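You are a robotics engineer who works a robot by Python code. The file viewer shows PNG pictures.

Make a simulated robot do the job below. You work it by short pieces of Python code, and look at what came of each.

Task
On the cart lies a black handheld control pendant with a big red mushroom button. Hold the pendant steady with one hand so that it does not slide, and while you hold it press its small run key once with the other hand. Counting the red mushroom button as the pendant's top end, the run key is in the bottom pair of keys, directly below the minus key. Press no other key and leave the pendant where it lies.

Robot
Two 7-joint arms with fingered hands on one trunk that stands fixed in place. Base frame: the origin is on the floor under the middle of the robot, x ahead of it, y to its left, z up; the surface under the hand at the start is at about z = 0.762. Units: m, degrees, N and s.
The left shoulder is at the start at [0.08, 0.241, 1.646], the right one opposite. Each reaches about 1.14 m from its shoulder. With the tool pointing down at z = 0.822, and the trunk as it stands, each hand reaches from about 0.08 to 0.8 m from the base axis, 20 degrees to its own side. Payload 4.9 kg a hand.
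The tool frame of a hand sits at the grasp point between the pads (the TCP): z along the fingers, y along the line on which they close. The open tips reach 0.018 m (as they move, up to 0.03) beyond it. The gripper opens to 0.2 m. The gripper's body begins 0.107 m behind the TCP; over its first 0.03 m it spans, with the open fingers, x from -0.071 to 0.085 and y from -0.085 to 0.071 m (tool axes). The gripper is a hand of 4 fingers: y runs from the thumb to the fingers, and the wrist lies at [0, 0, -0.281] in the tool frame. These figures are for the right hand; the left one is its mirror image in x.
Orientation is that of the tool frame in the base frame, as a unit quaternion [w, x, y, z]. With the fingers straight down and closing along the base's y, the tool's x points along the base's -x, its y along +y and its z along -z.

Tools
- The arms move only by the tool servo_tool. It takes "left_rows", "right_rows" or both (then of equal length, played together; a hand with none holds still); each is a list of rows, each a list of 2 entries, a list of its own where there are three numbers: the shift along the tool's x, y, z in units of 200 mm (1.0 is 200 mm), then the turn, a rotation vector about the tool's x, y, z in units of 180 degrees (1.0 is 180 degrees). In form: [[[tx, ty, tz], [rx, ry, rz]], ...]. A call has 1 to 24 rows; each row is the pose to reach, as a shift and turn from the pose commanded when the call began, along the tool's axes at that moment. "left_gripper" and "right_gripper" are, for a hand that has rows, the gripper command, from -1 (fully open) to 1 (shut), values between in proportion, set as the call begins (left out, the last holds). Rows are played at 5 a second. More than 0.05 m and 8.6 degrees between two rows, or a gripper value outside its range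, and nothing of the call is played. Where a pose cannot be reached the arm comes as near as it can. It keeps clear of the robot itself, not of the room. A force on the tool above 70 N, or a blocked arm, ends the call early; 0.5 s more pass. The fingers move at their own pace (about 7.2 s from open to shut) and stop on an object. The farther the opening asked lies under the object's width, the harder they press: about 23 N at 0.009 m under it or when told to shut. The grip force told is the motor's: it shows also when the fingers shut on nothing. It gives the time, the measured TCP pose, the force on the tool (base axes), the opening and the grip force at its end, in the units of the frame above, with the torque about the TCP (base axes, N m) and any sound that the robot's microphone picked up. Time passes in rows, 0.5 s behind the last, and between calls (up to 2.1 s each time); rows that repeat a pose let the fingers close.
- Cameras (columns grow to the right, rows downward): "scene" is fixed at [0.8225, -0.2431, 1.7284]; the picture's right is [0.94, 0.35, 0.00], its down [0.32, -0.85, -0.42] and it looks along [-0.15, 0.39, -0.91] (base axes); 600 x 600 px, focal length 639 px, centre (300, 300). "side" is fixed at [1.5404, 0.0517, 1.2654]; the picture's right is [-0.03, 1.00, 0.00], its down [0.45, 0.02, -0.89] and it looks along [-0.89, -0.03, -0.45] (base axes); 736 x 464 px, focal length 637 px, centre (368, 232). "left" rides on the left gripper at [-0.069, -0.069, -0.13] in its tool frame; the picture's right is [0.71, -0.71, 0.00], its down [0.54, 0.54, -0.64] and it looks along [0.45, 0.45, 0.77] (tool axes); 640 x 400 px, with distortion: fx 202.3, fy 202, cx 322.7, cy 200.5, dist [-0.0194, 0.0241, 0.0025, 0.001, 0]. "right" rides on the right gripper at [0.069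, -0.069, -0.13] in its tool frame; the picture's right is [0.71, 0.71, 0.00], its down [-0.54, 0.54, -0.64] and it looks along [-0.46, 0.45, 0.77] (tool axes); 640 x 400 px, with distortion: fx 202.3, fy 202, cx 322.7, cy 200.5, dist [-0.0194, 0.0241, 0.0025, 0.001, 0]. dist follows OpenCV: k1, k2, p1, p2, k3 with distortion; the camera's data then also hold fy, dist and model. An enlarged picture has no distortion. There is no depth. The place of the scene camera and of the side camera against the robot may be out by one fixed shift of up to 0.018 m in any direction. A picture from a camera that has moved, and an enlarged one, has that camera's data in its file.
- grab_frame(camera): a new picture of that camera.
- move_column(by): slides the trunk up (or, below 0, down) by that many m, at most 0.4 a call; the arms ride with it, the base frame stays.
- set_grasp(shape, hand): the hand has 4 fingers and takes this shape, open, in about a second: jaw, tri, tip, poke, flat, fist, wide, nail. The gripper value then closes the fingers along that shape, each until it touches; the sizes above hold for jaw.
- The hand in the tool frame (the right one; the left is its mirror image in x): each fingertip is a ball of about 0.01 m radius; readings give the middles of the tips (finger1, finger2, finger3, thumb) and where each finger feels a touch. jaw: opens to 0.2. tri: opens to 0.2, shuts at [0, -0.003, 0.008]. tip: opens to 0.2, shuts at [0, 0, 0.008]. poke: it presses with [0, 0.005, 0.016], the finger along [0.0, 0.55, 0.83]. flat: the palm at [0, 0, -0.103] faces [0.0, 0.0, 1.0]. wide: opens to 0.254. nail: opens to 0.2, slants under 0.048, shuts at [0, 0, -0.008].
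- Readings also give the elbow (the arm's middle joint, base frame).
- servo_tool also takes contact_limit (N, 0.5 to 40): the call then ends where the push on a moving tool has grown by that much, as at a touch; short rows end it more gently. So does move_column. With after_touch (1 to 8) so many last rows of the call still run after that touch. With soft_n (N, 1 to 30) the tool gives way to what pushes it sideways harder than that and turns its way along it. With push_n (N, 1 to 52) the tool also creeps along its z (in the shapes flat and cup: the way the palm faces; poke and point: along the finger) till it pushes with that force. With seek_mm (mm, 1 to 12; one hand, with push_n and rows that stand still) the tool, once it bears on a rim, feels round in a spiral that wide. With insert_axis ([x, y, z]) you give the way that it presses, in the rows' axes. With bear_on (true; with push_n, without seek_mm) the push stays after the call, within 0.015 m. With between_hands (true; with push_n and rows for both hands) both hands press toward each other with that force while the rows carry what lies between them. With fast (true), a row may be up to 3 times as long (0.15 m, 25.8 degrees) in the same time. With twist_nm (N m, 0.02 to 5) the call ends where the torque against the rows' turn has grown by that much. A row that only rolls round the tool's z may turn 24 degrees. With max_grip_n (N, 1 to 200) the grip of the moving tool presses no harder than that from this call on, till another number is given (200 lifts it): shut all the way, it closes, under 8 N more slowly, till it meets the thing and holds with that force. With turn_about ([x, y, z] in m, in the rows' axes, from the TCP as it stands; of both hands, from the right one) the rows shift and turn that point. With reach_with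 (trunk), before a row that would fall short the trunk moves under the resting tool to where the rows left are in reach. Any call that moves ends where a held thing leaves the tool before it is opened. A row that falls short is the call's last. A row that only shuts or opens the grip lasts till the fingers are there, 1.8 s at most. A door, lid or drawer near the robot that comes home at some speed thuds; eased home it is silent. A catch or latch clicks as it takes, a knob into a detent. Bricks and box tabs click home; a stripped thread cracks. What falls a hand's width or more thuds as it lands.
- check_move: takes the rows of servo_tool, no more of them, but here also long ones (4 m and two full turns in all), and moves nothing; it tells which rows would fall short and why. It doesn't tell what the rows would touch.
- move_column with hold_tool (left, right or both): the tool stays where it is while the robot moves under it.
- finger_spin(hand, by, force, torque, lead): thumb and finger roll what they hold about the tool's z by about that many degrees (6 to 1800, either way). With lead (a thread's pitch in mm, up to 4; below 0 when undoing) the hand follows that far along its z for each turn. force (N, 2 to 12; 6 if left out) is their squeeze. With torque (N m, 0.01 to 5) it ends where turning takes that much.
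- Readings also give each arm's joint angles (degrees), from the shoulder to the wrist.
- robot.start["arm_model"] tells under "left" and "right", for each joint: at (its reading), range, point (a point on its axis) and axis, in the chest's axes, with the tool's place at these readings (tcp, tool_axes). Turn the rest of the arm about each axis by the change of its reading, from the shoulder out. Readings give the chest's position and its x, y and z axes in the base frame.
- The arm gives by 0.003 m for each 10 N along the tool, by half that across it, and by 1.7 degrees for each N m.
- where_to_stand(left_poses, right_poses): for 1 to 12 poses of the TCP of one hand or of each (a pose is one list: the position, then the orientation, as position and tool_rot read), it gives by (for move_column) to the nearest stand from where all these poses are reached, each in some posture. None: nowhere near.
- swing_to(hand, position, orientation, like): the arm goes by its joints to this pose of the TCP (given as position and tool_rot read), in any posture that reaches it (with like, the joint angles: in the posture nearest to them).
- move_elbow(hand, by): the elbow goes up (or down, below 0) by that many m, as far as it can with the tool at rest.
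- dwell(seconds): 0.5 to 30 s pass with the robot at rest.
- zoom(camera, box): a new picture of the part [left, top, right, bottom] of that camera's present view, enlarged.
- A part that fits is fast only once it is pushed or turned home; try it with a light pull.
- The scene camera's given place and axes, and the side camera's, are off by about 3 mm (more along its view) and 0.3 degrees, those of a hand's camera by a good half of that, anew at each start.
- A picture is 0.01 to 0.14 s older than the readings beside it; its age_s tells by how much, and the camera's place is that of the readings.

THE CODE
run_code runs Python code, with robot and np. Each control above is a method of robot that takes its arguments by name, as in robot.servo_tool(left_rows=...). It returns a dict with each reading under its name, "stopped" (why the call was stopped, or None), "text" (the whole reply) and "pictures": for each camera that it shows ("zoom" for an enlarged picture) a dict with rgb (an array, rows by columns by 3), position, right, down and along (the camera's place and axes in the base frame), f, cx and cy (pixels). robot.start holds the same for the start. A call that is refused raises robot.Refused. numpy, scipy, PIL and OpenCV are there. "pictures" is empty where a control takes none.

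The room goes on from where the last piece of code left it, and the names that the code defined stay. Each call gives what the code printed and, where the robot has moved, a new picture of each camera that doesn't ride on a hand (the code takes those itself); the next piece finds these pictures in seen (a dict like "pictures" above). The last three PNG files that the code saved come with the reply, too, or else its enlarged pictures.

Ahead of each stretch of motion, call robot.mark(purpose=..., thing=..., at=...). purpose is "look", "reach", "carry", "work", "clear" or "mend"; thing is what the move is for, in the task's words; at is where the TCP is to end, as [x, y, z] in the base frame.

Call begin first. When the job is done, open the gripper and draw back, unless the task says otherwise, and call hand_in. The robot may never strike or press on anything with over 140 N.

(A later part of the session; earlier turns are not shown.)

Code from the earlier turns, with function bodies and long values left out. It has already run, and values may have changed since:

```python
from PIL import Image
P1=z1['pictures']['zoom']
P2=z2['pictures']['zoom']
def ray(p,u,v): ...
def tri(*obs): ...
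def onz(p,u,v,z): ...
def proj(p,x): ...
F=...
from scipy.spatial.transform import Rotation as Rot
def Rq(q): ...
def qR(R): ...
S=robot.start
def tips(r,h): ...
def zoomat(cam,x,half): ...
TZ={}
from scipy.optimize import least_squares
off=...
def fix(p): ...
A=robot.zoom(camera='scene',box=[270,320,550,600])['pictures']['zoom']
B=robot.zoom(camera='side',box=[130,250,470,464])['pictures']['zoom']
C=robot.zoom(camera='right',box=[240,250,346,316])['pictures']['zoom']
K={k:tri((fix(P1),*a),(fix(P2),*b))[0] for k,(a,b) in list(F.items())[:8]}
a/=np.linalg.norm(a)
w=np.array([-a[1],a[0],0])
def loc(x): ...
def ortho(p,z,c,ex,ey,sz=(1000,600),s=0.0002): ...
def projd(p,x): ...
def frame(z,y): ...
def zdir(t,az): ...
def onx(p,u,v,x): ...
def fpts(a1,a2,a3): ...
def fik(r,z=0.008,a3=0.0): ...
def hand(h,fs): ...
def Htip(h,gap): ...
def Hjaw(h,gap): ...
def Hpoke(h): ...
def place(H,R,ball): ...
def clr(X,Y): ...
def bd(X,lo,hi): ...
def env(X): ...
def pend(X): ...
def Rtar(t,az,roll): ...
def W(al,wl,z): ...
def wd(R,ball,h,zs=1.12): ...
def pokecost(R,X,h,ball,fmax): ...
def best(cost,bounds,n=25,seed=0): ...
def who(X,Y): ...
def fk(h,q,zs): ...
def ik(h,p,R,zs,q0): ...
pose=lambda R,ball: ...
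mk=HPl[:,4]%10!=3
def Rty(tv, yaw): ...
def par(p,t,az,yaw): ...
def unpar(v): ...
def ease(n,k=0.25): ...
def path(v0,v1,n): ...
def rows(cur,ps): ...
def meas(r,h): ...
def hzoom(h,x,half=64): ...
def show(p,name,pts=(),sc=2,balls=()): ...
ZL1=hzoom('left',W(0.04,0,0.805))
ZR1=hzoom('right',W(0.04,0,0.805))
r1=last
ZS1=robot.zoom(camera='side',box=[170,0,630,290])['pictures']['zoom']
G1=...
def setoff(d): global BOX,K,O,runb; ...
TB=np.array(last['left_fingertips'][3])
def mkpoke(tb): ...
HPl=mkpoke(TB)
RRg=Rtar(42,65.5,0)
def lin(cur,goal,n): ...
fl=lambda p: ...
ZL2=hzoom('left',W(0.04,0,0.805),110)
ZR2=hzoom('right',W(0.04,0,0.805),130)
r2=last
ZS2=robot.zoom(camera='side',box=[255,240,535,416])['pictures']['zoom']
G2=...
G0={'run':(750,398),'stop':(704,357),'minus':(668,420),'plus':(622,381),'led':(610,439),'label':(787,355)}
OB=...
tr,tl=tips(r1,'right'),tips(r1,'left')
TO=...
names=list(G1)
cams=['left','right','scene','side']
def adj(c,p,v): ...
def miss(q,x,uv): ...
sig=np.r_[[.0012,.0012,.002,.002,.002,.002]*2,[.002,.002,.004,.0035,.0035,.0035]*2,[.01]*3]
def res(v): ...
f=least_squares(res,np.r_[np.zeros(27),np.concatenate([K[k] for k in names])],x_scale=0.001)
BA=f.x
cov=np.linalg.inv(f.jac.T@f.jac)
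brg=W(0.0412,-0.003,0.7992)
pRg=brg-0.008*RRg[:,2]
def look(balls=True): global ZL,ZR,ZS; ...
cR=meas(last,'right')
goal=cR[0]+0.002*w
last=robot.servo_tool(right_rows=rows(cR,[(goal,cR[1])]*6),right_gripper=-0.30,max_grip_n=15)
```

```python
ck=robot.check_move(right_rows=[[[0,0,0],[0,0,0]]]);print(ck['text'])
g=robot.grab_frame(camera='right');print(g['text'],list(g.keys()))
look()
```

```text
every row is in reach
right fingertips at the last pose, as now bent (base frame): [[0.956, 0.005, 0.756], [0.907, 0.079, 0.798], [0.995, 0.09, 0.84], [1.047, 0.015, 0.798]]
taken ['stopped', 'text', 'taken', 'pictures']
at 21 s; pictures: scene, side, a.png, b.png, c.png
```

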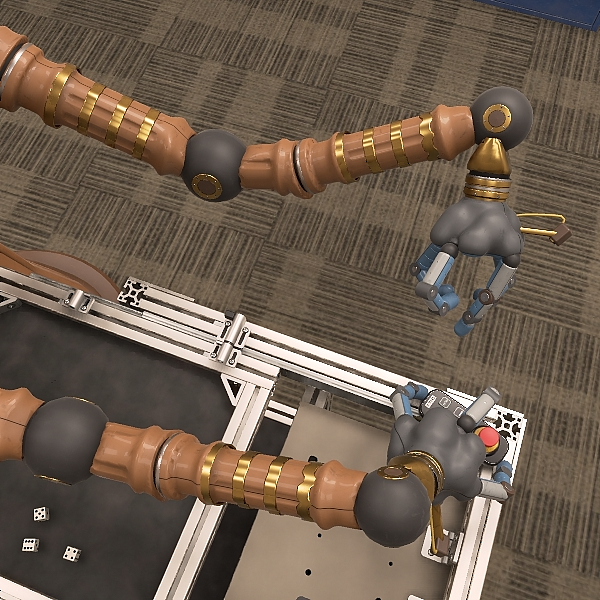

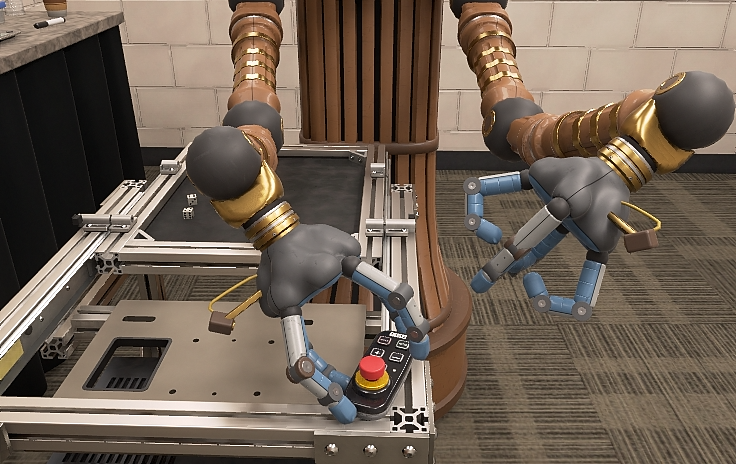

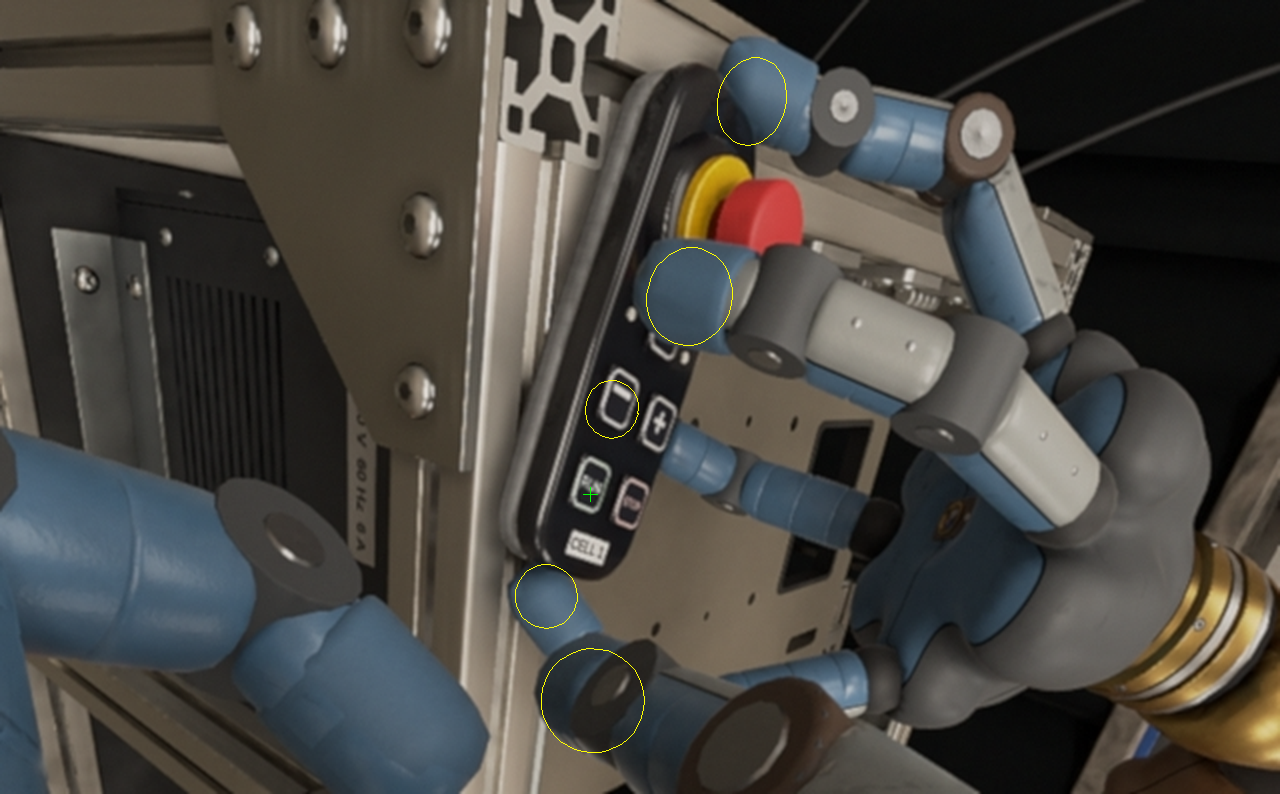

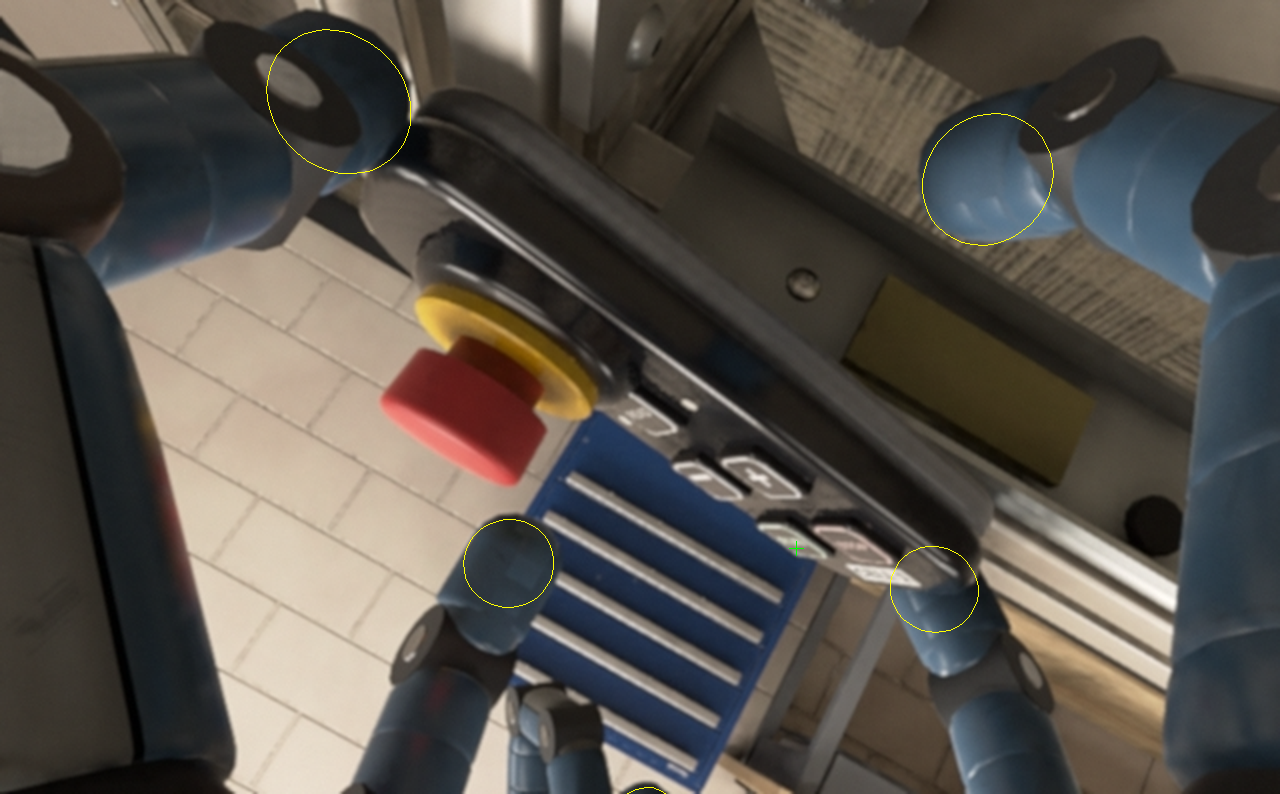

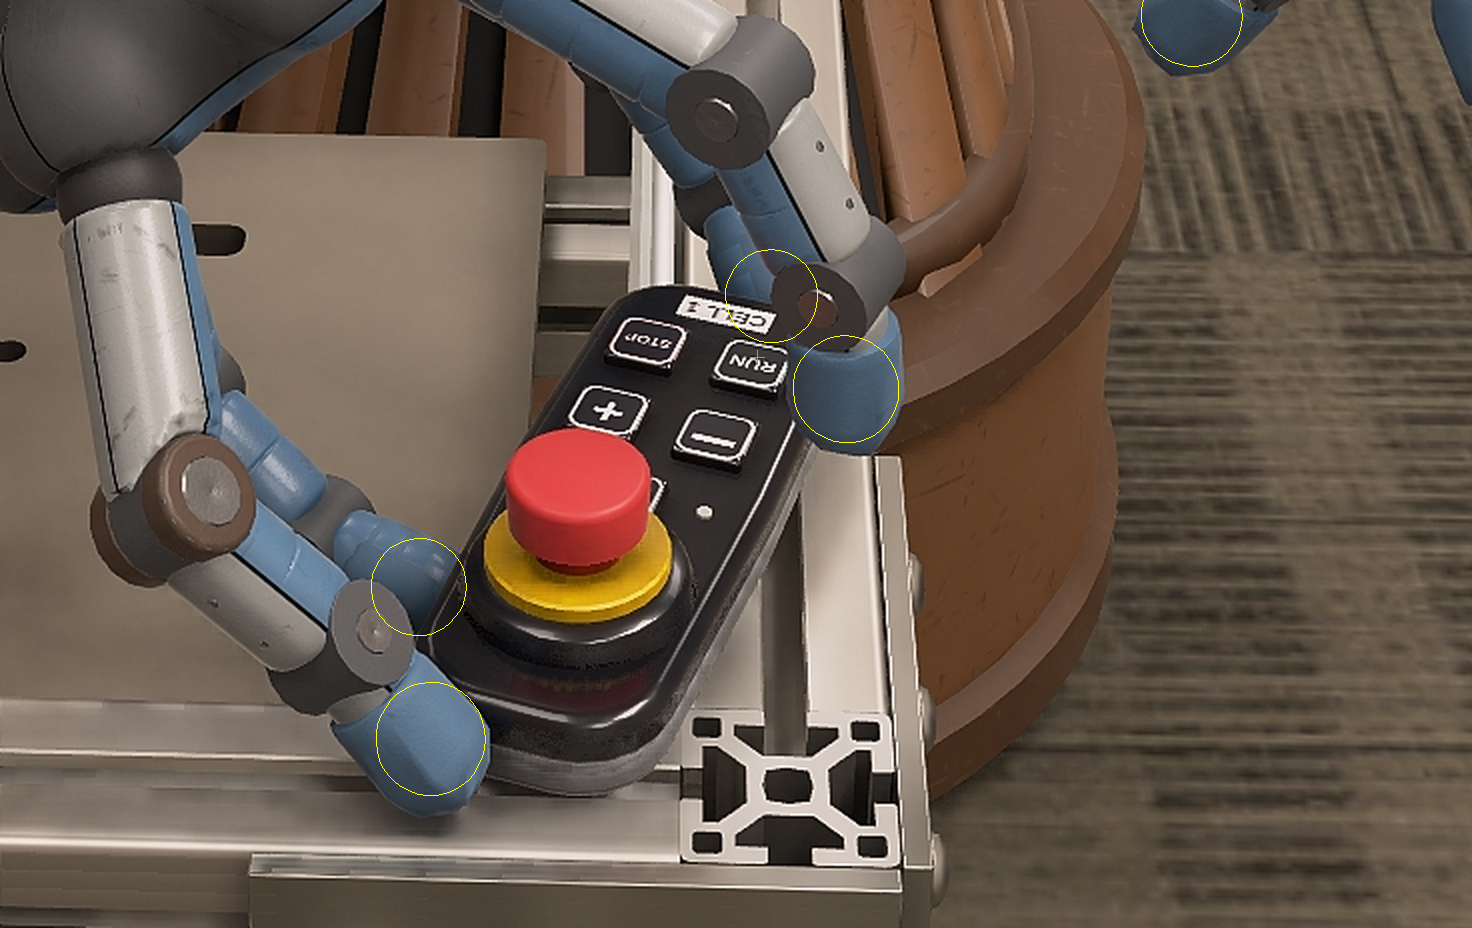

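```python
last=robot.dwell(seconds=0.5)
print({k:v for k,v in last.items() if k.startswith('right')})
ZL3=adj('left',hzoom('left',W(0.012,0,0.805),56),BA);ZS3=adj('side',robot.zoom(camera='side',box=[330,315,452,392])['pictures']['zoom'],BA)
ZC3=adj('scene',robot.zoom(camera='scene',box=[400,365,500,465])['pictures']['zoom'],BA)
pts=[K[k]+0.003*a for k in('run','stop','minus','plus','label')]
show(ZL3,'a.png',pts);show(ZS3,'b.png',pts);show(ZC3,'c.png',pts)
```

```text
{'right_position': [0.9727, 0.0426, 0.8047], 'right_tool_rot': [0.301, -0.504, 0.786, 0.193], 'right_ft_force': [0.6, -1.0, 0.7], 'right_mean force': [0.36, -0.23, 0.41], 'right_torque': [0.04, 0.01, 0.01], 'right_finger_gap': 0.1288, 'right_grasp_force': 0.7, 'right_shape': 'jaw', 'right_fingertips': [[0.0673, 0.0003, 0.0081], [0.0001, 0.0752, 0.0084], [-0.0672, 0.0005, 0.0076], [-0.001, -0.0804, 0.008]], 'right_touch': [None, [-0.0014, 0.0672, 0.0088], None, [-0.0003, -0.0724, 0.0083]], 'right_joint angles': [-8.4, 61.7, 1.1, 47.6, 33.6, -84.6, -143.6], 'right_elbow': [0.4902, -0.184, 0.9204]}
at 22 s; pictures: scene, side, a.png, b.png, c.png
```

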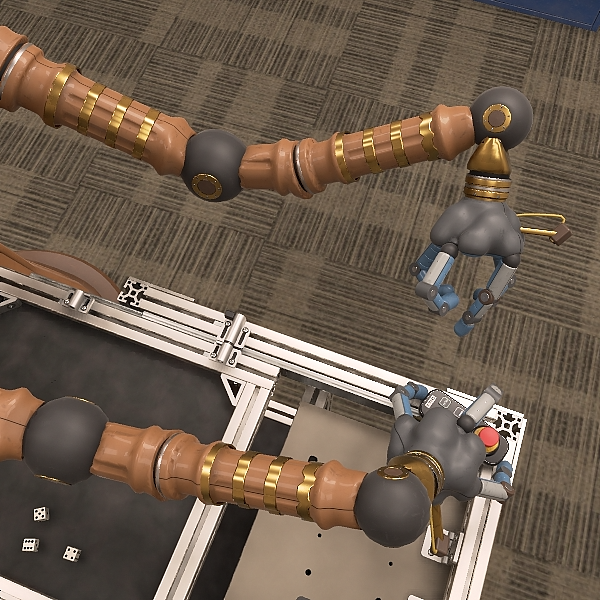

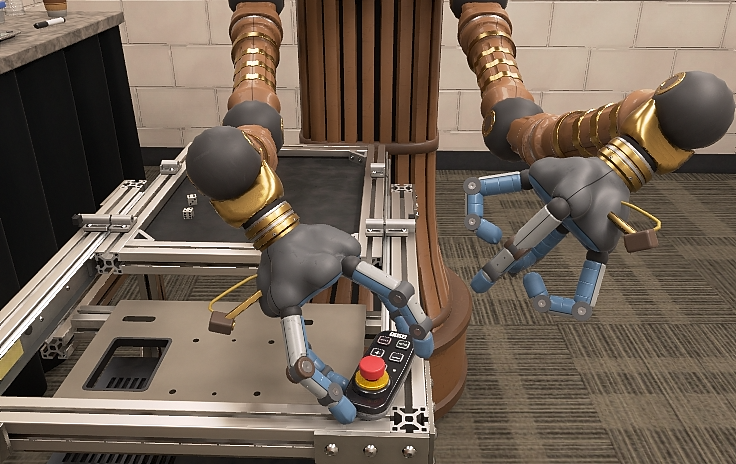

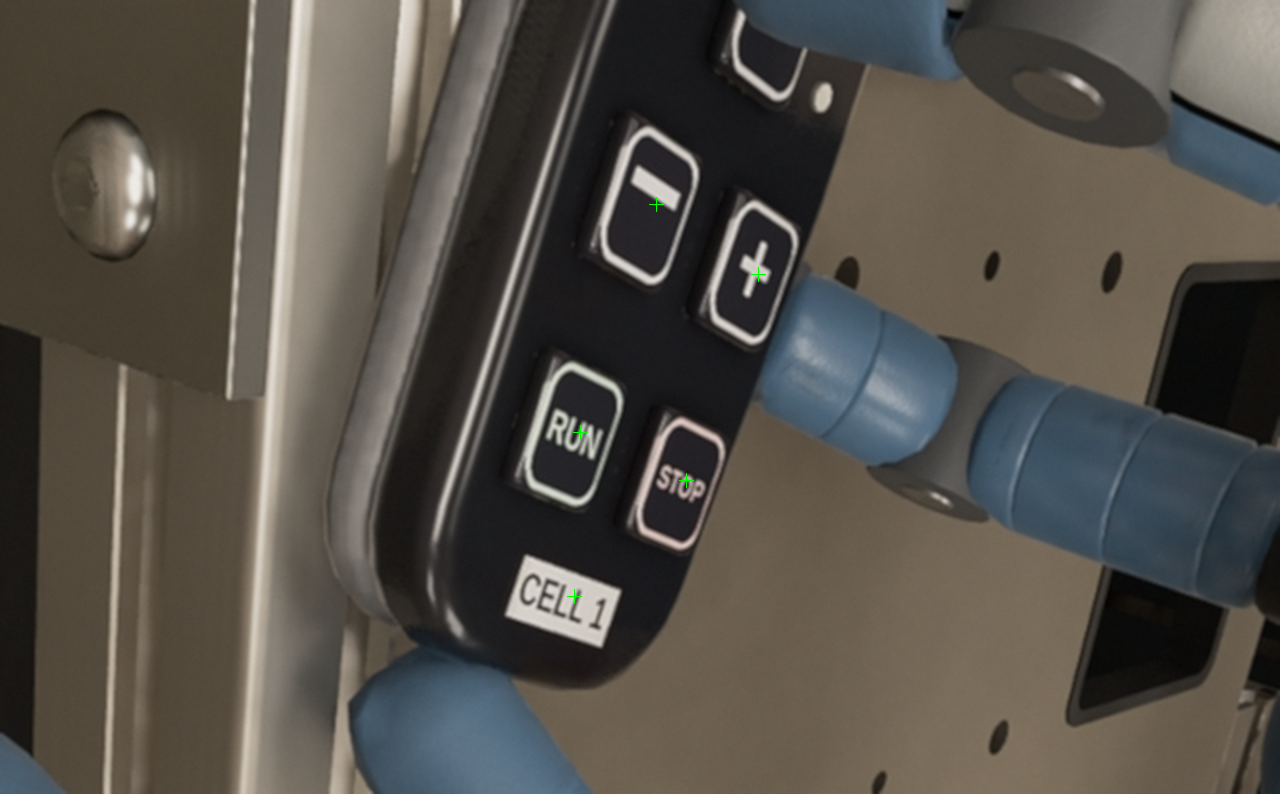

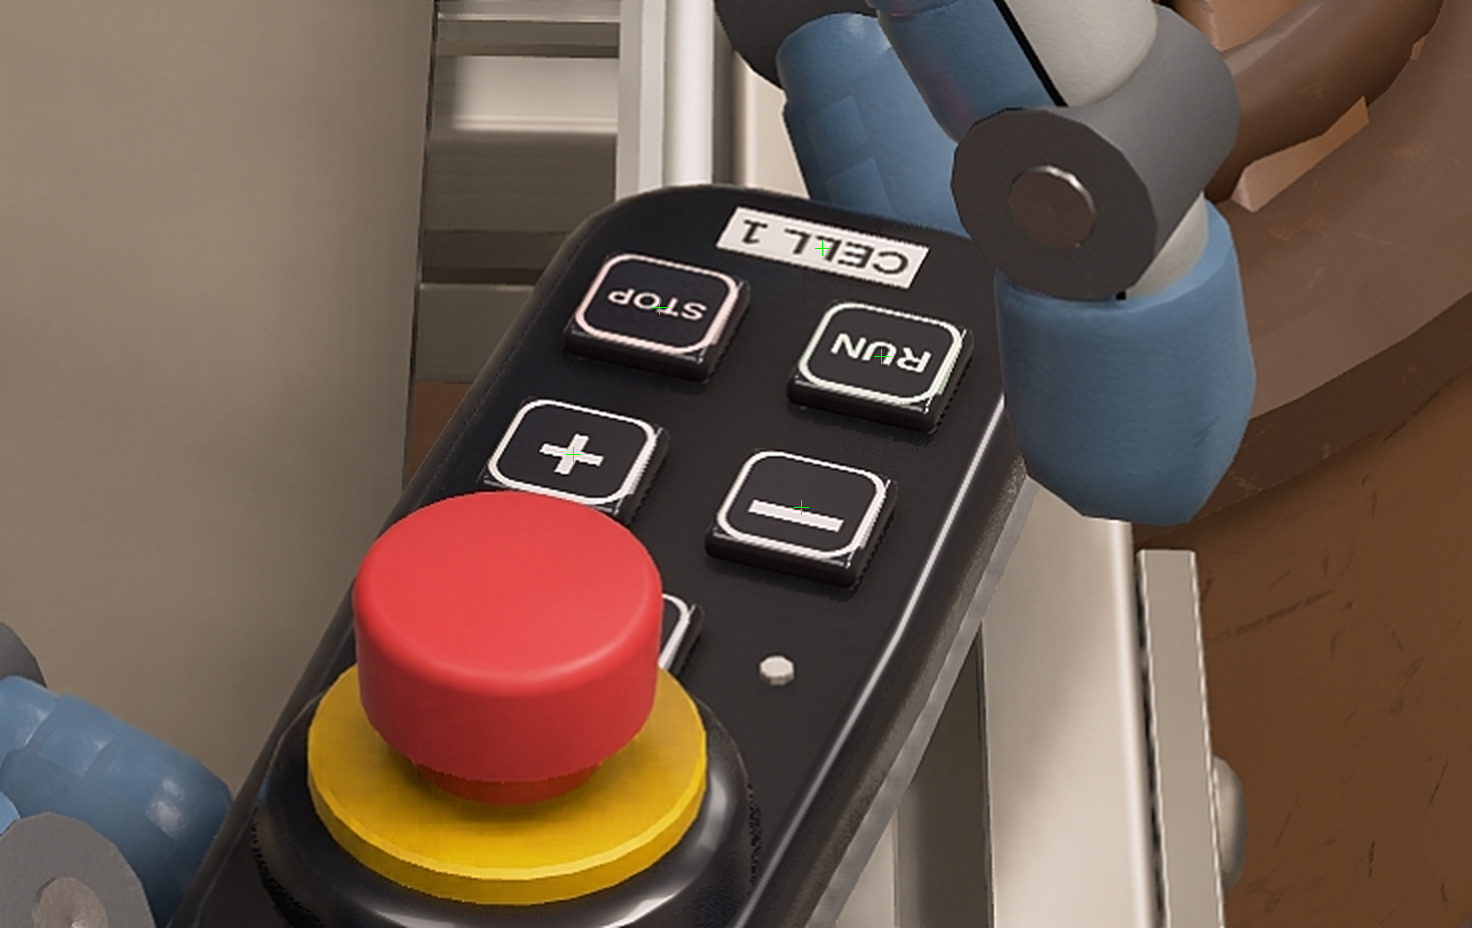

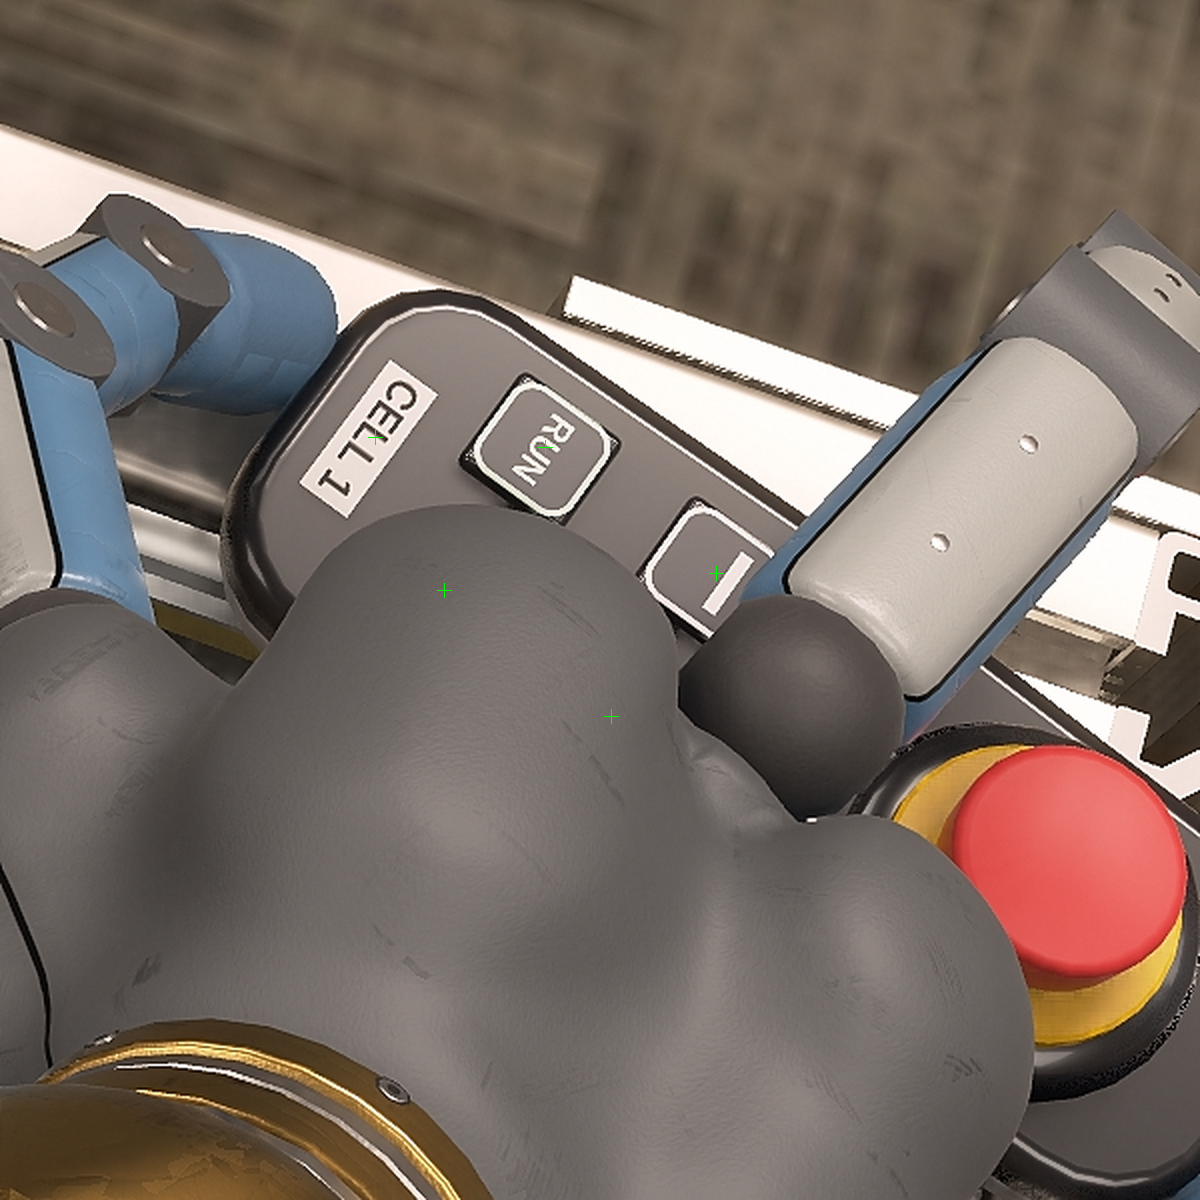

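```python
Z=[[0,0,0],[0,0,0]]
robot.mark(purpose='work',thing='hold the pendant steady',at=last['right_position'])
last=robot.servo_tool(right_rows=[Z]*5,right_gripper=-0.22)
print(last['time'],last['stopped'],{k:v for k,v in last.items() if k.startswith('right')})
print([loc(t) for t in tips(last,'right')])
look()
```

```text
23.6 None {'right_position': [0.9728, 0.0427, 0.8045], 'right_tool_rot': [0.301, -0.504, 0.786, 0.193], 'right_ft_force': [-0.7, -0.9, 0.3], 'right_mean force': [0.29, -0.21, -0.06], 'right_torque': [-0.02, 0.02, 0.0], 'right_finger_gap': 0.1218, 'right_grasp_force': 6.1, 'right_shape': 'jaw', 'right_fingertips': [[0.0533, 0.0005, 0.0062], [0.0001, 0.0752, 0.0084], [-0.0535, 0.0004, 0.0067], [-0.0006, -0.0775, 0.008]], 'right_touch': [None, [0.0005, 0.0697, 0.0079], None, [0.0, -0.0711, 0.0076]], 'right_joint angles': [-8.4, 61.7, 1.1, 47.7, 33.6, -84.6, -143.5], 'right_elbow': [0.4922, -0.1801, 0.9213], "right joints allow a turn about the tool's z of": [340.0, -30.0]}
[array([ 0.0358, -0.0448,  0.7643]), array([-0.0338,  0.0044,  0.7982]), array([0.0449, 0.0345, 0.8352]), array([ 0.118 , -0.0126,  0.7989])]
at 24 s; pictures: scene, side, a.png, b.png, c.png
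```

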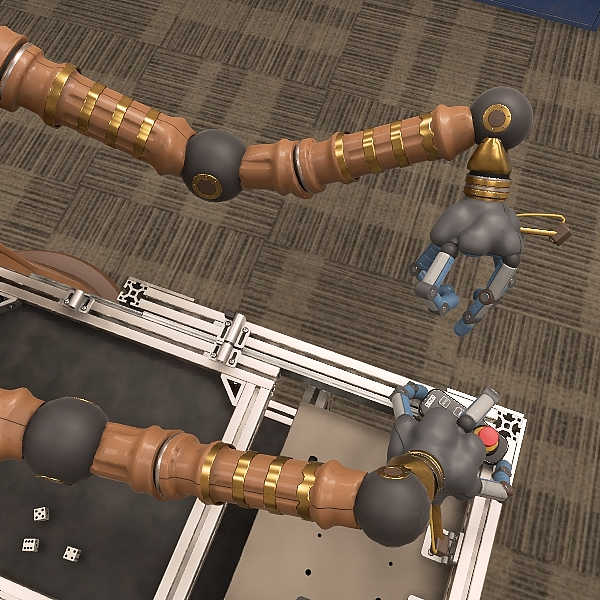

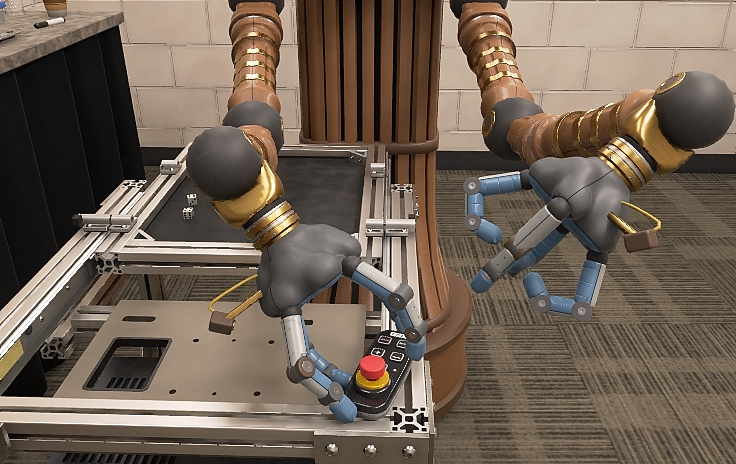

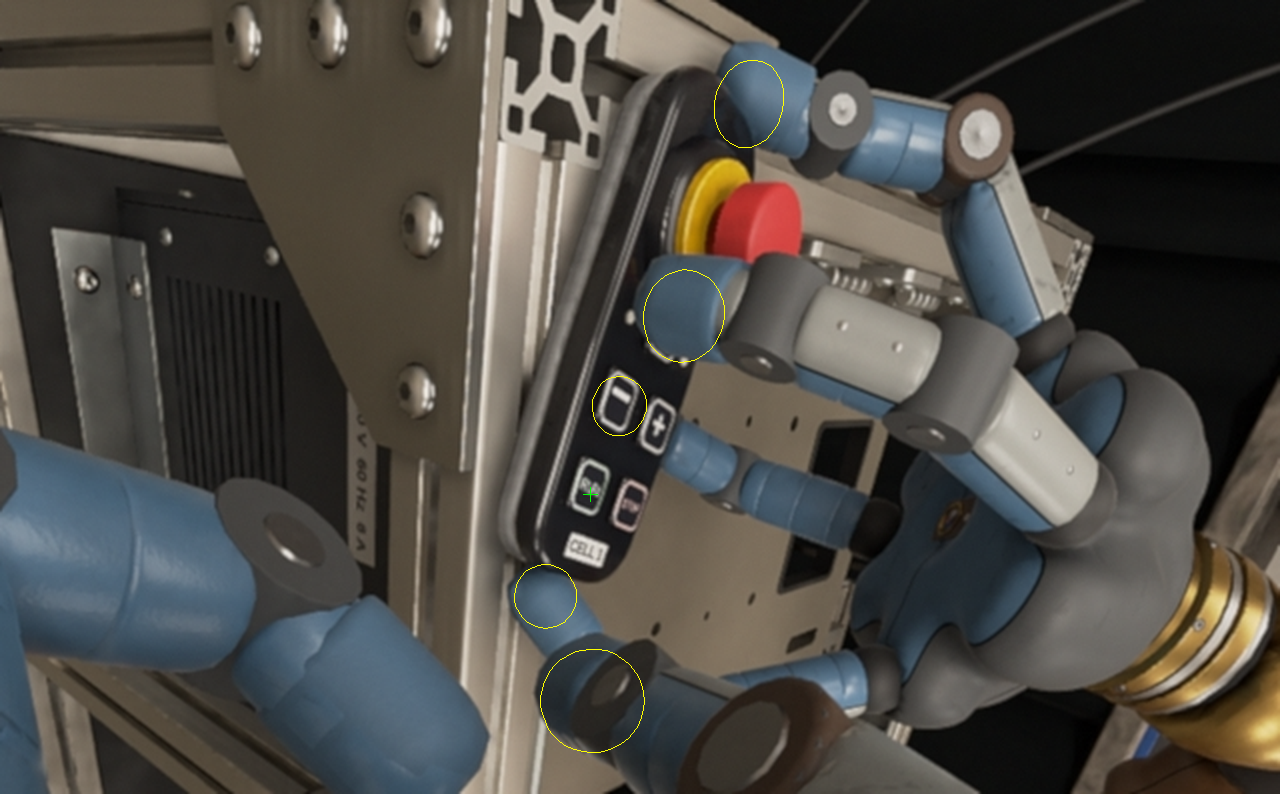

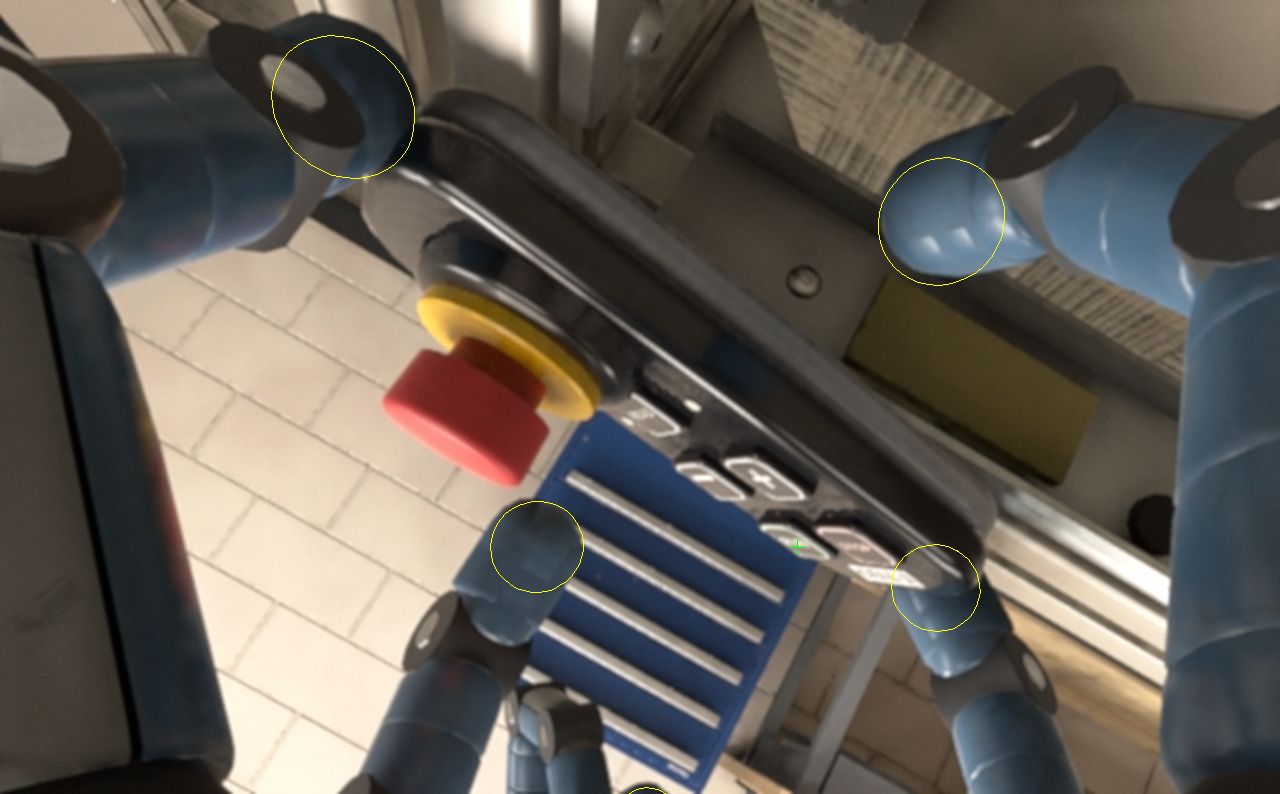

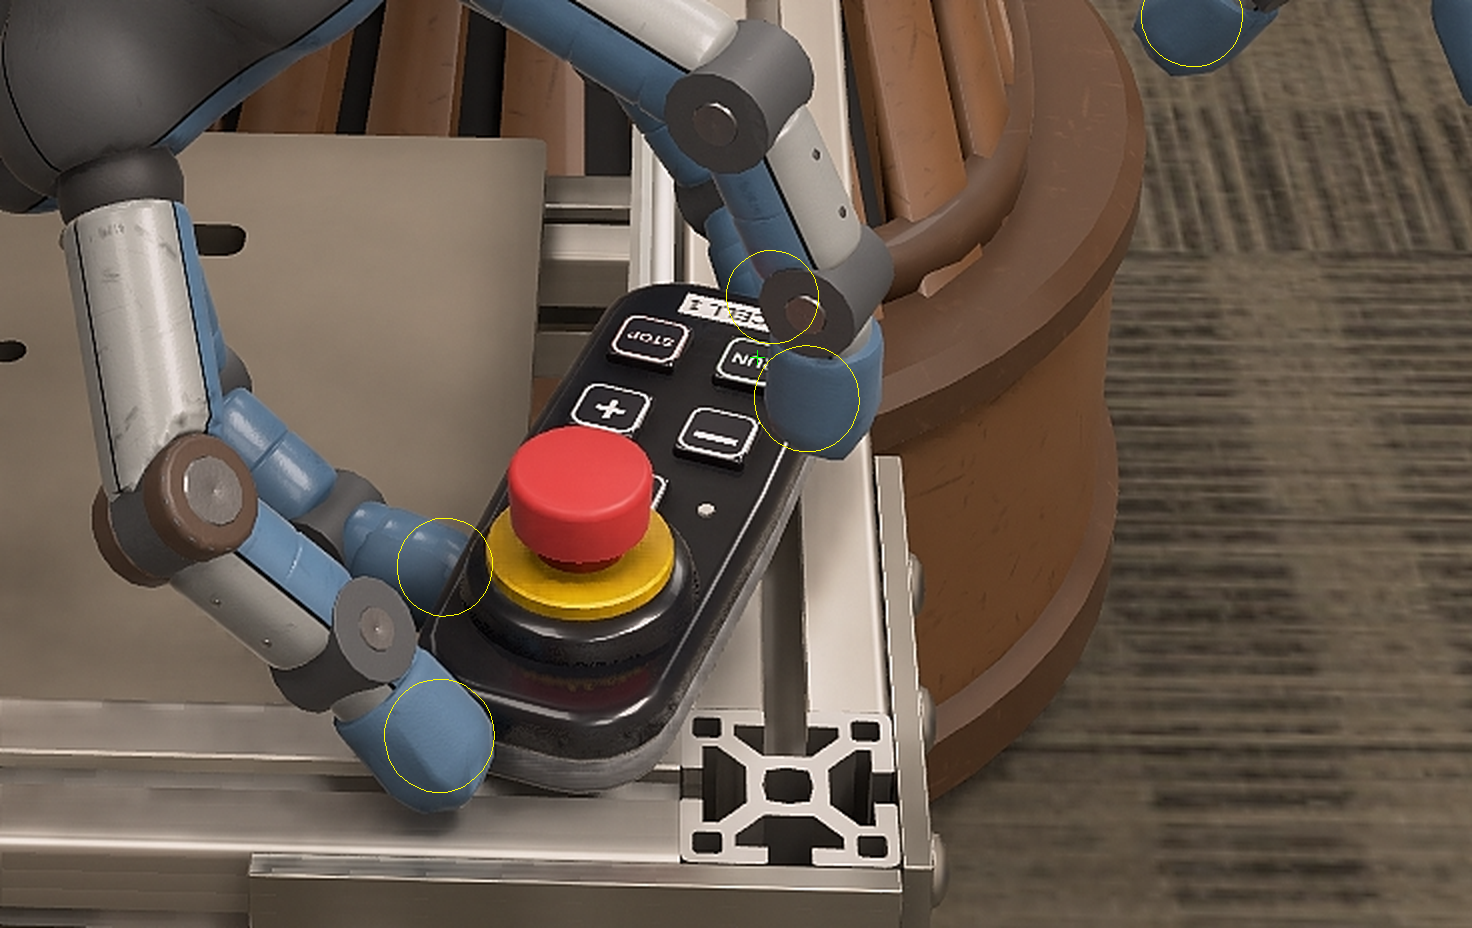

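```python
K={k:v+0.002*a for k,v in K.items()};O=(K['run']+K['stop'])/2;runb=K['run']+[0,0,0.01]
def Yright(r):
    t=np.array(r['right_fingertips']);H=hand('right',[fik(np.hypot(*x[:2]),x[2],-0.3 if np.hypot(*x[:2])<0.06 else -0.02) for x in t]);p,R=meas(r,'right');H[:,:3]=H[:,:3]@R.T+p;return H
Y=Yright(last);cL=meas(last,'left')
for t,az,rl in((49,-77,-134),(49,-77,-138),(47,-77,-138),(49,-79,-138),(51,-79,-138)):
    R=Rtar(t,az,rl);print(t,az,rl)
    for d in([0,0,-0.003],[0,0,0.008],[-0.004,0.012,0.018]):
        X=place(HPl,R,runb+d);print('  ',d,clr(X[mk],Y).round(4),who(X[mk],Y),clr(X[~mk],Y).round(4),who(X[~mk],Y),env(X[mk]).min().round(3),pend(X[mk]).min().round(3))
RLg=Rtar(49,-77.5,-137);pLg=runb-RLg@TB;pre=pLg+[0,0,0.008]
def bez(cur,ctrl,goal,n):
    (p0,Ra),(p1,Rb)=cur,goal;rv=Rot.from_matrix(Ra.T@Rb).as_rotvec()
    return [((1-s)**2*p0+2*s*(1-s)*ctrl+s*s*p1,Ra@Rot.from_rotvec(rv*s).as_matrix()) for s in ease(n)]
pth=bez(cL,pre+[-0.006,0.012,0.024],(pre,RLg),10)
for p,R in pth:
    X=place(HPl,R,p+R@TB);print(p,clr(X,Y).round(4),who(X,Y),pend(X).min().round(4))
print(robot.check_move(left_rows=rows(cL,pth+[(pLg-[0,0,0.009],RLg)]))['text'])
```

```text
49 -77 -134
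   [0, 0, -0.003] 0.0137 (2, 1) 0.0132 (3, 2) 0.017 0.021
   [0, 0, 0.008] 0.0195 (2, 1) 0.0134 (3, 2) 0.026 0.027
   [-0.004, 0.012, 0.018] 0.0321 (2, 1) 0.0229 (3, 2) 0.041 0.042
49 -77 -138
   [0, 0, -0.003] 0.0159 (2, 1) 0.0129 (3, 2) 0.017 0.022
   [0, 0, 0.008] 0.0217 (2, 1) 0.0131 (3, 2) 0.027 0.028
   [-0.004, 0.012, 0.018] 0.0339 (2, 1) 0.023 (3, 2) 0.041 0.043
47 -77 -138
   [0, 0, -0.003] 0.0149 (2, 1) 0.0122 (3, 2) 0.019 0.022
   [0, 0, 0.008] 0.0205 (2, 1) 0.0124 (3, 2) 0.028 0.029
   [-0.004, 0.012, 0.018] 0.0328 (2, 1) 0.022 (3, 2) 0.043 0.044
49 -79 -138
   [0, 0, -0.003] 0.0166 (2, 1) 0.0121 (3, 2) 0.019 0.022
   [0, 0, 0.008] 0.0226 (2, 1) 0.0123 (3, 2) 0.027 0.028
   [-0.004, 0.012, 0.018] 0.0347 (2, 1) 0.0222 (3, 2) 0.042 0.043
51 -79 -138
   [0, 0, -0.003] 0.0177 (2, 1) 0.0128 (3, 2) 0.017 0.021
   [0, 0, 0.008] 0.0235 (2, 1) 0.013 (3, 2) 0.026 0.027
   [-0.004, 0.012, 0.018] 0.0359 (2, 1) 0.0232 (3, 2) 0.041 0.042
[0.9253 0.1602 0.8844] 0.078 (13, 2) 0.0812
[0.9274 0.1463 0.8778] 0.0649 (3, 2) 0.068
[0.9297 0.1322 0.8707] 0.0523 (3, 2) 0.0552
[0.9318 0.1198 0.8637] 0.0423 (3, 2) 0.0444
[0.9338 0.109  0.857 ] 0.0344 (3, 2) 0.0354
[0.9357 0.0999 0.8505] 0.0277 (3, 2) 0.0281
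[0.9375 0.0925 0.8443] 0.0217 (3, 2) 0.0219
[0.9391 0.0867 0.8383] 0.017 (3, 2) 0.0159
[0.9404 0.0829 0.8332] 0.0145 (3, 2) 0.0108
[0.941  0.0815 0.8307] 0.0129 (3, 2) 0.0083
every row is in reach
left fingertips at the last pose, as now bent (base frame): [[0.954, 0.13, 0.821], [0.907, 0.118, 0.822], [0.916, 0.088, 0.859], [0.943, 0.075, 0.809]]
at 24 s; pictures: scene, side
```

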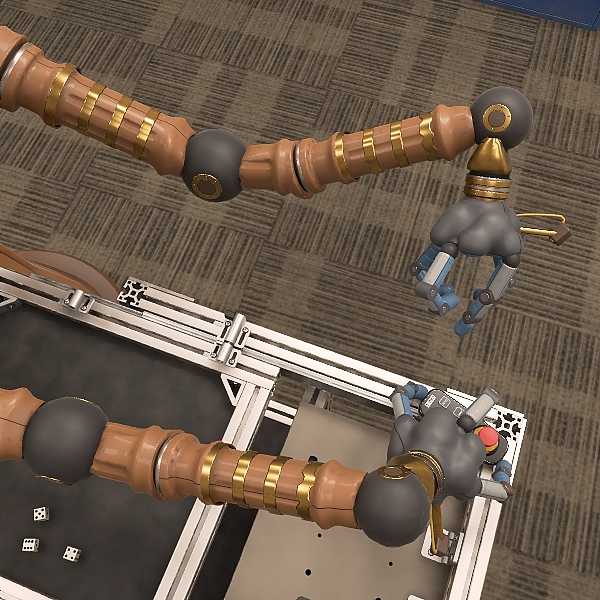

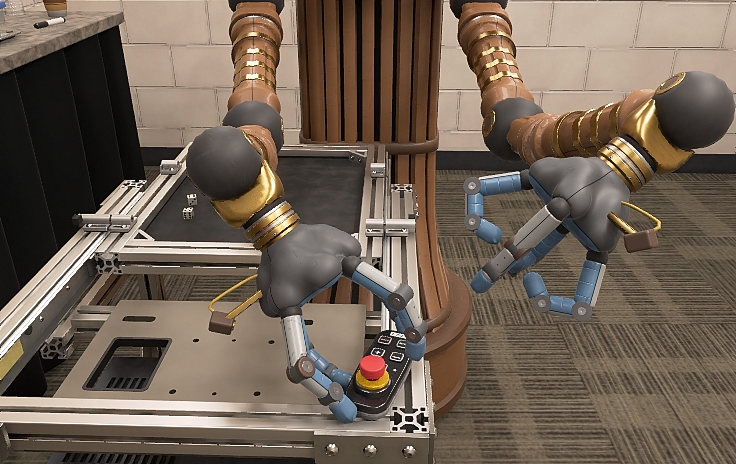

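```python
robot.mark(purpose='reach',thing='run key',at=fl(pre))
last=robot.servo_tool(left_rows=rows(cL,pth));print(last['text'])
print('poke',loc(tips(last,'left')[3]),'key',loc(K['run']));print([loc(t) for t in tips(last,'right')])
def look2():
    global ZL,ZR,ZS,ZC
    ZL=adj('left',hzoom('left',W(0.005,0.005,0.812),80),BA);ZR=adj('right',hzoom('right',W(0.005,0.005,0.815),64),BA)
    ZS=adj('side',robot.zoom(camera='side',box=[320,275,510,395])['pictures']['zoom'],BA)
    ZC=adj('scene',robot.zoom(camera='scene',box=[395,345,495,445])['pictures']['zoom'],BA)
    t=tips(last,'left')[3];foot=np.r_[t[:2],K['run'][2]];pts=[K[k] for k in('stop','minus','plus','label')]+[foot]
    show(ZL,'t1.png',pts,1,[t]);show(ZR,'t2.png',pts,1,[t])
    M=Image.new('RGB',(1280,400));M.paste(Image.open('t1.png'),(0,0));M.paste(Image.open('t2.png'),(640,0));M.resize((1920,600),Image.LANCZOS).save('a.png')
    show(ZS,'b.png',pts,2,[t]);show(ZC,'c.png',pts,2,[t])
look2()
```

```text
time: 26.1
left_position: [0.9419, 0.0814, 0.8315]
left_tool_rot: [-0.123, -0.452, 0.79, -0.396]
left_ft_force: [0.8, -0.2, 0.0]
left_torque: [-0.01, -0.01, -0.01]
left_finger_gap: 0.0
left_grasp_force: 0.1
left_shape: poke
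left_fingertips: [[-0.0335, 0.0, -0.0395], [-0.0004, 0.0347, -0.0385], [0.034, 0.0002, -0.0387], [0.0004, -0.0007, 0.0088]]
left_joint angles: [-4.0, 61.5, 17.9, 50.4, 33.7, -101.2, 153.2]
left_elbow: [0.4914, 0.2243, 0.9191]
right_position: [0.9727, 0.0425, 0.8047]
right_tool_rot: [0.301, -0.504, 0.786, 0.193]
right_ft_force: [-0.9, -0.1, 0.0]
right_torque: [0.02, -0.03, 0.0]
right_finger_gap: 0.1247
right_grasp_force: 9.7
right_shape: jaw
right_fingertips: [[0.0612, -0.0002, 0.0082], [0.0003, 0.0767, 0.0078], [-0.0614, 0.0, 0.0079], [-0.0006, -0.0775, 0.008]]
right_touch: [-, [-0.0009, 0.0686, 0.009], -, [0.0003, -0.0708, 0.0079]]
right_joint angles: [-8.4, 61.7, 1.1, 47.7, 33.6, -84.6, -143.6]
right_elbow: [0.4883, -0.183, 0.92]
left joints allow a turn about the tool's z of: [330.0, -20.0]
trunk travel left (down, up): [-0.114, 0.726]
chest position: [0.0068, -0.0003, 1.0967]
chest axes: [[1.0, 0.0, -0.0065], [0.0, 1.0, -0.0004], [0.0065, 0.0004, 1.0]]
poke [0.0007 0.0115 0.8263] key [-0.0001  0.0114  0.8075]
[array([ 0.034 , -0.0496,  0.7577]), array([-0.0374,  0.0038,  0.7987]), array([0.044 , 0.0408, 0.8398]), array([ 0.1159, -0.0128,  0.7991])]
at 26 s; pictures: scene, side, a.png, b.png, c.png
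```

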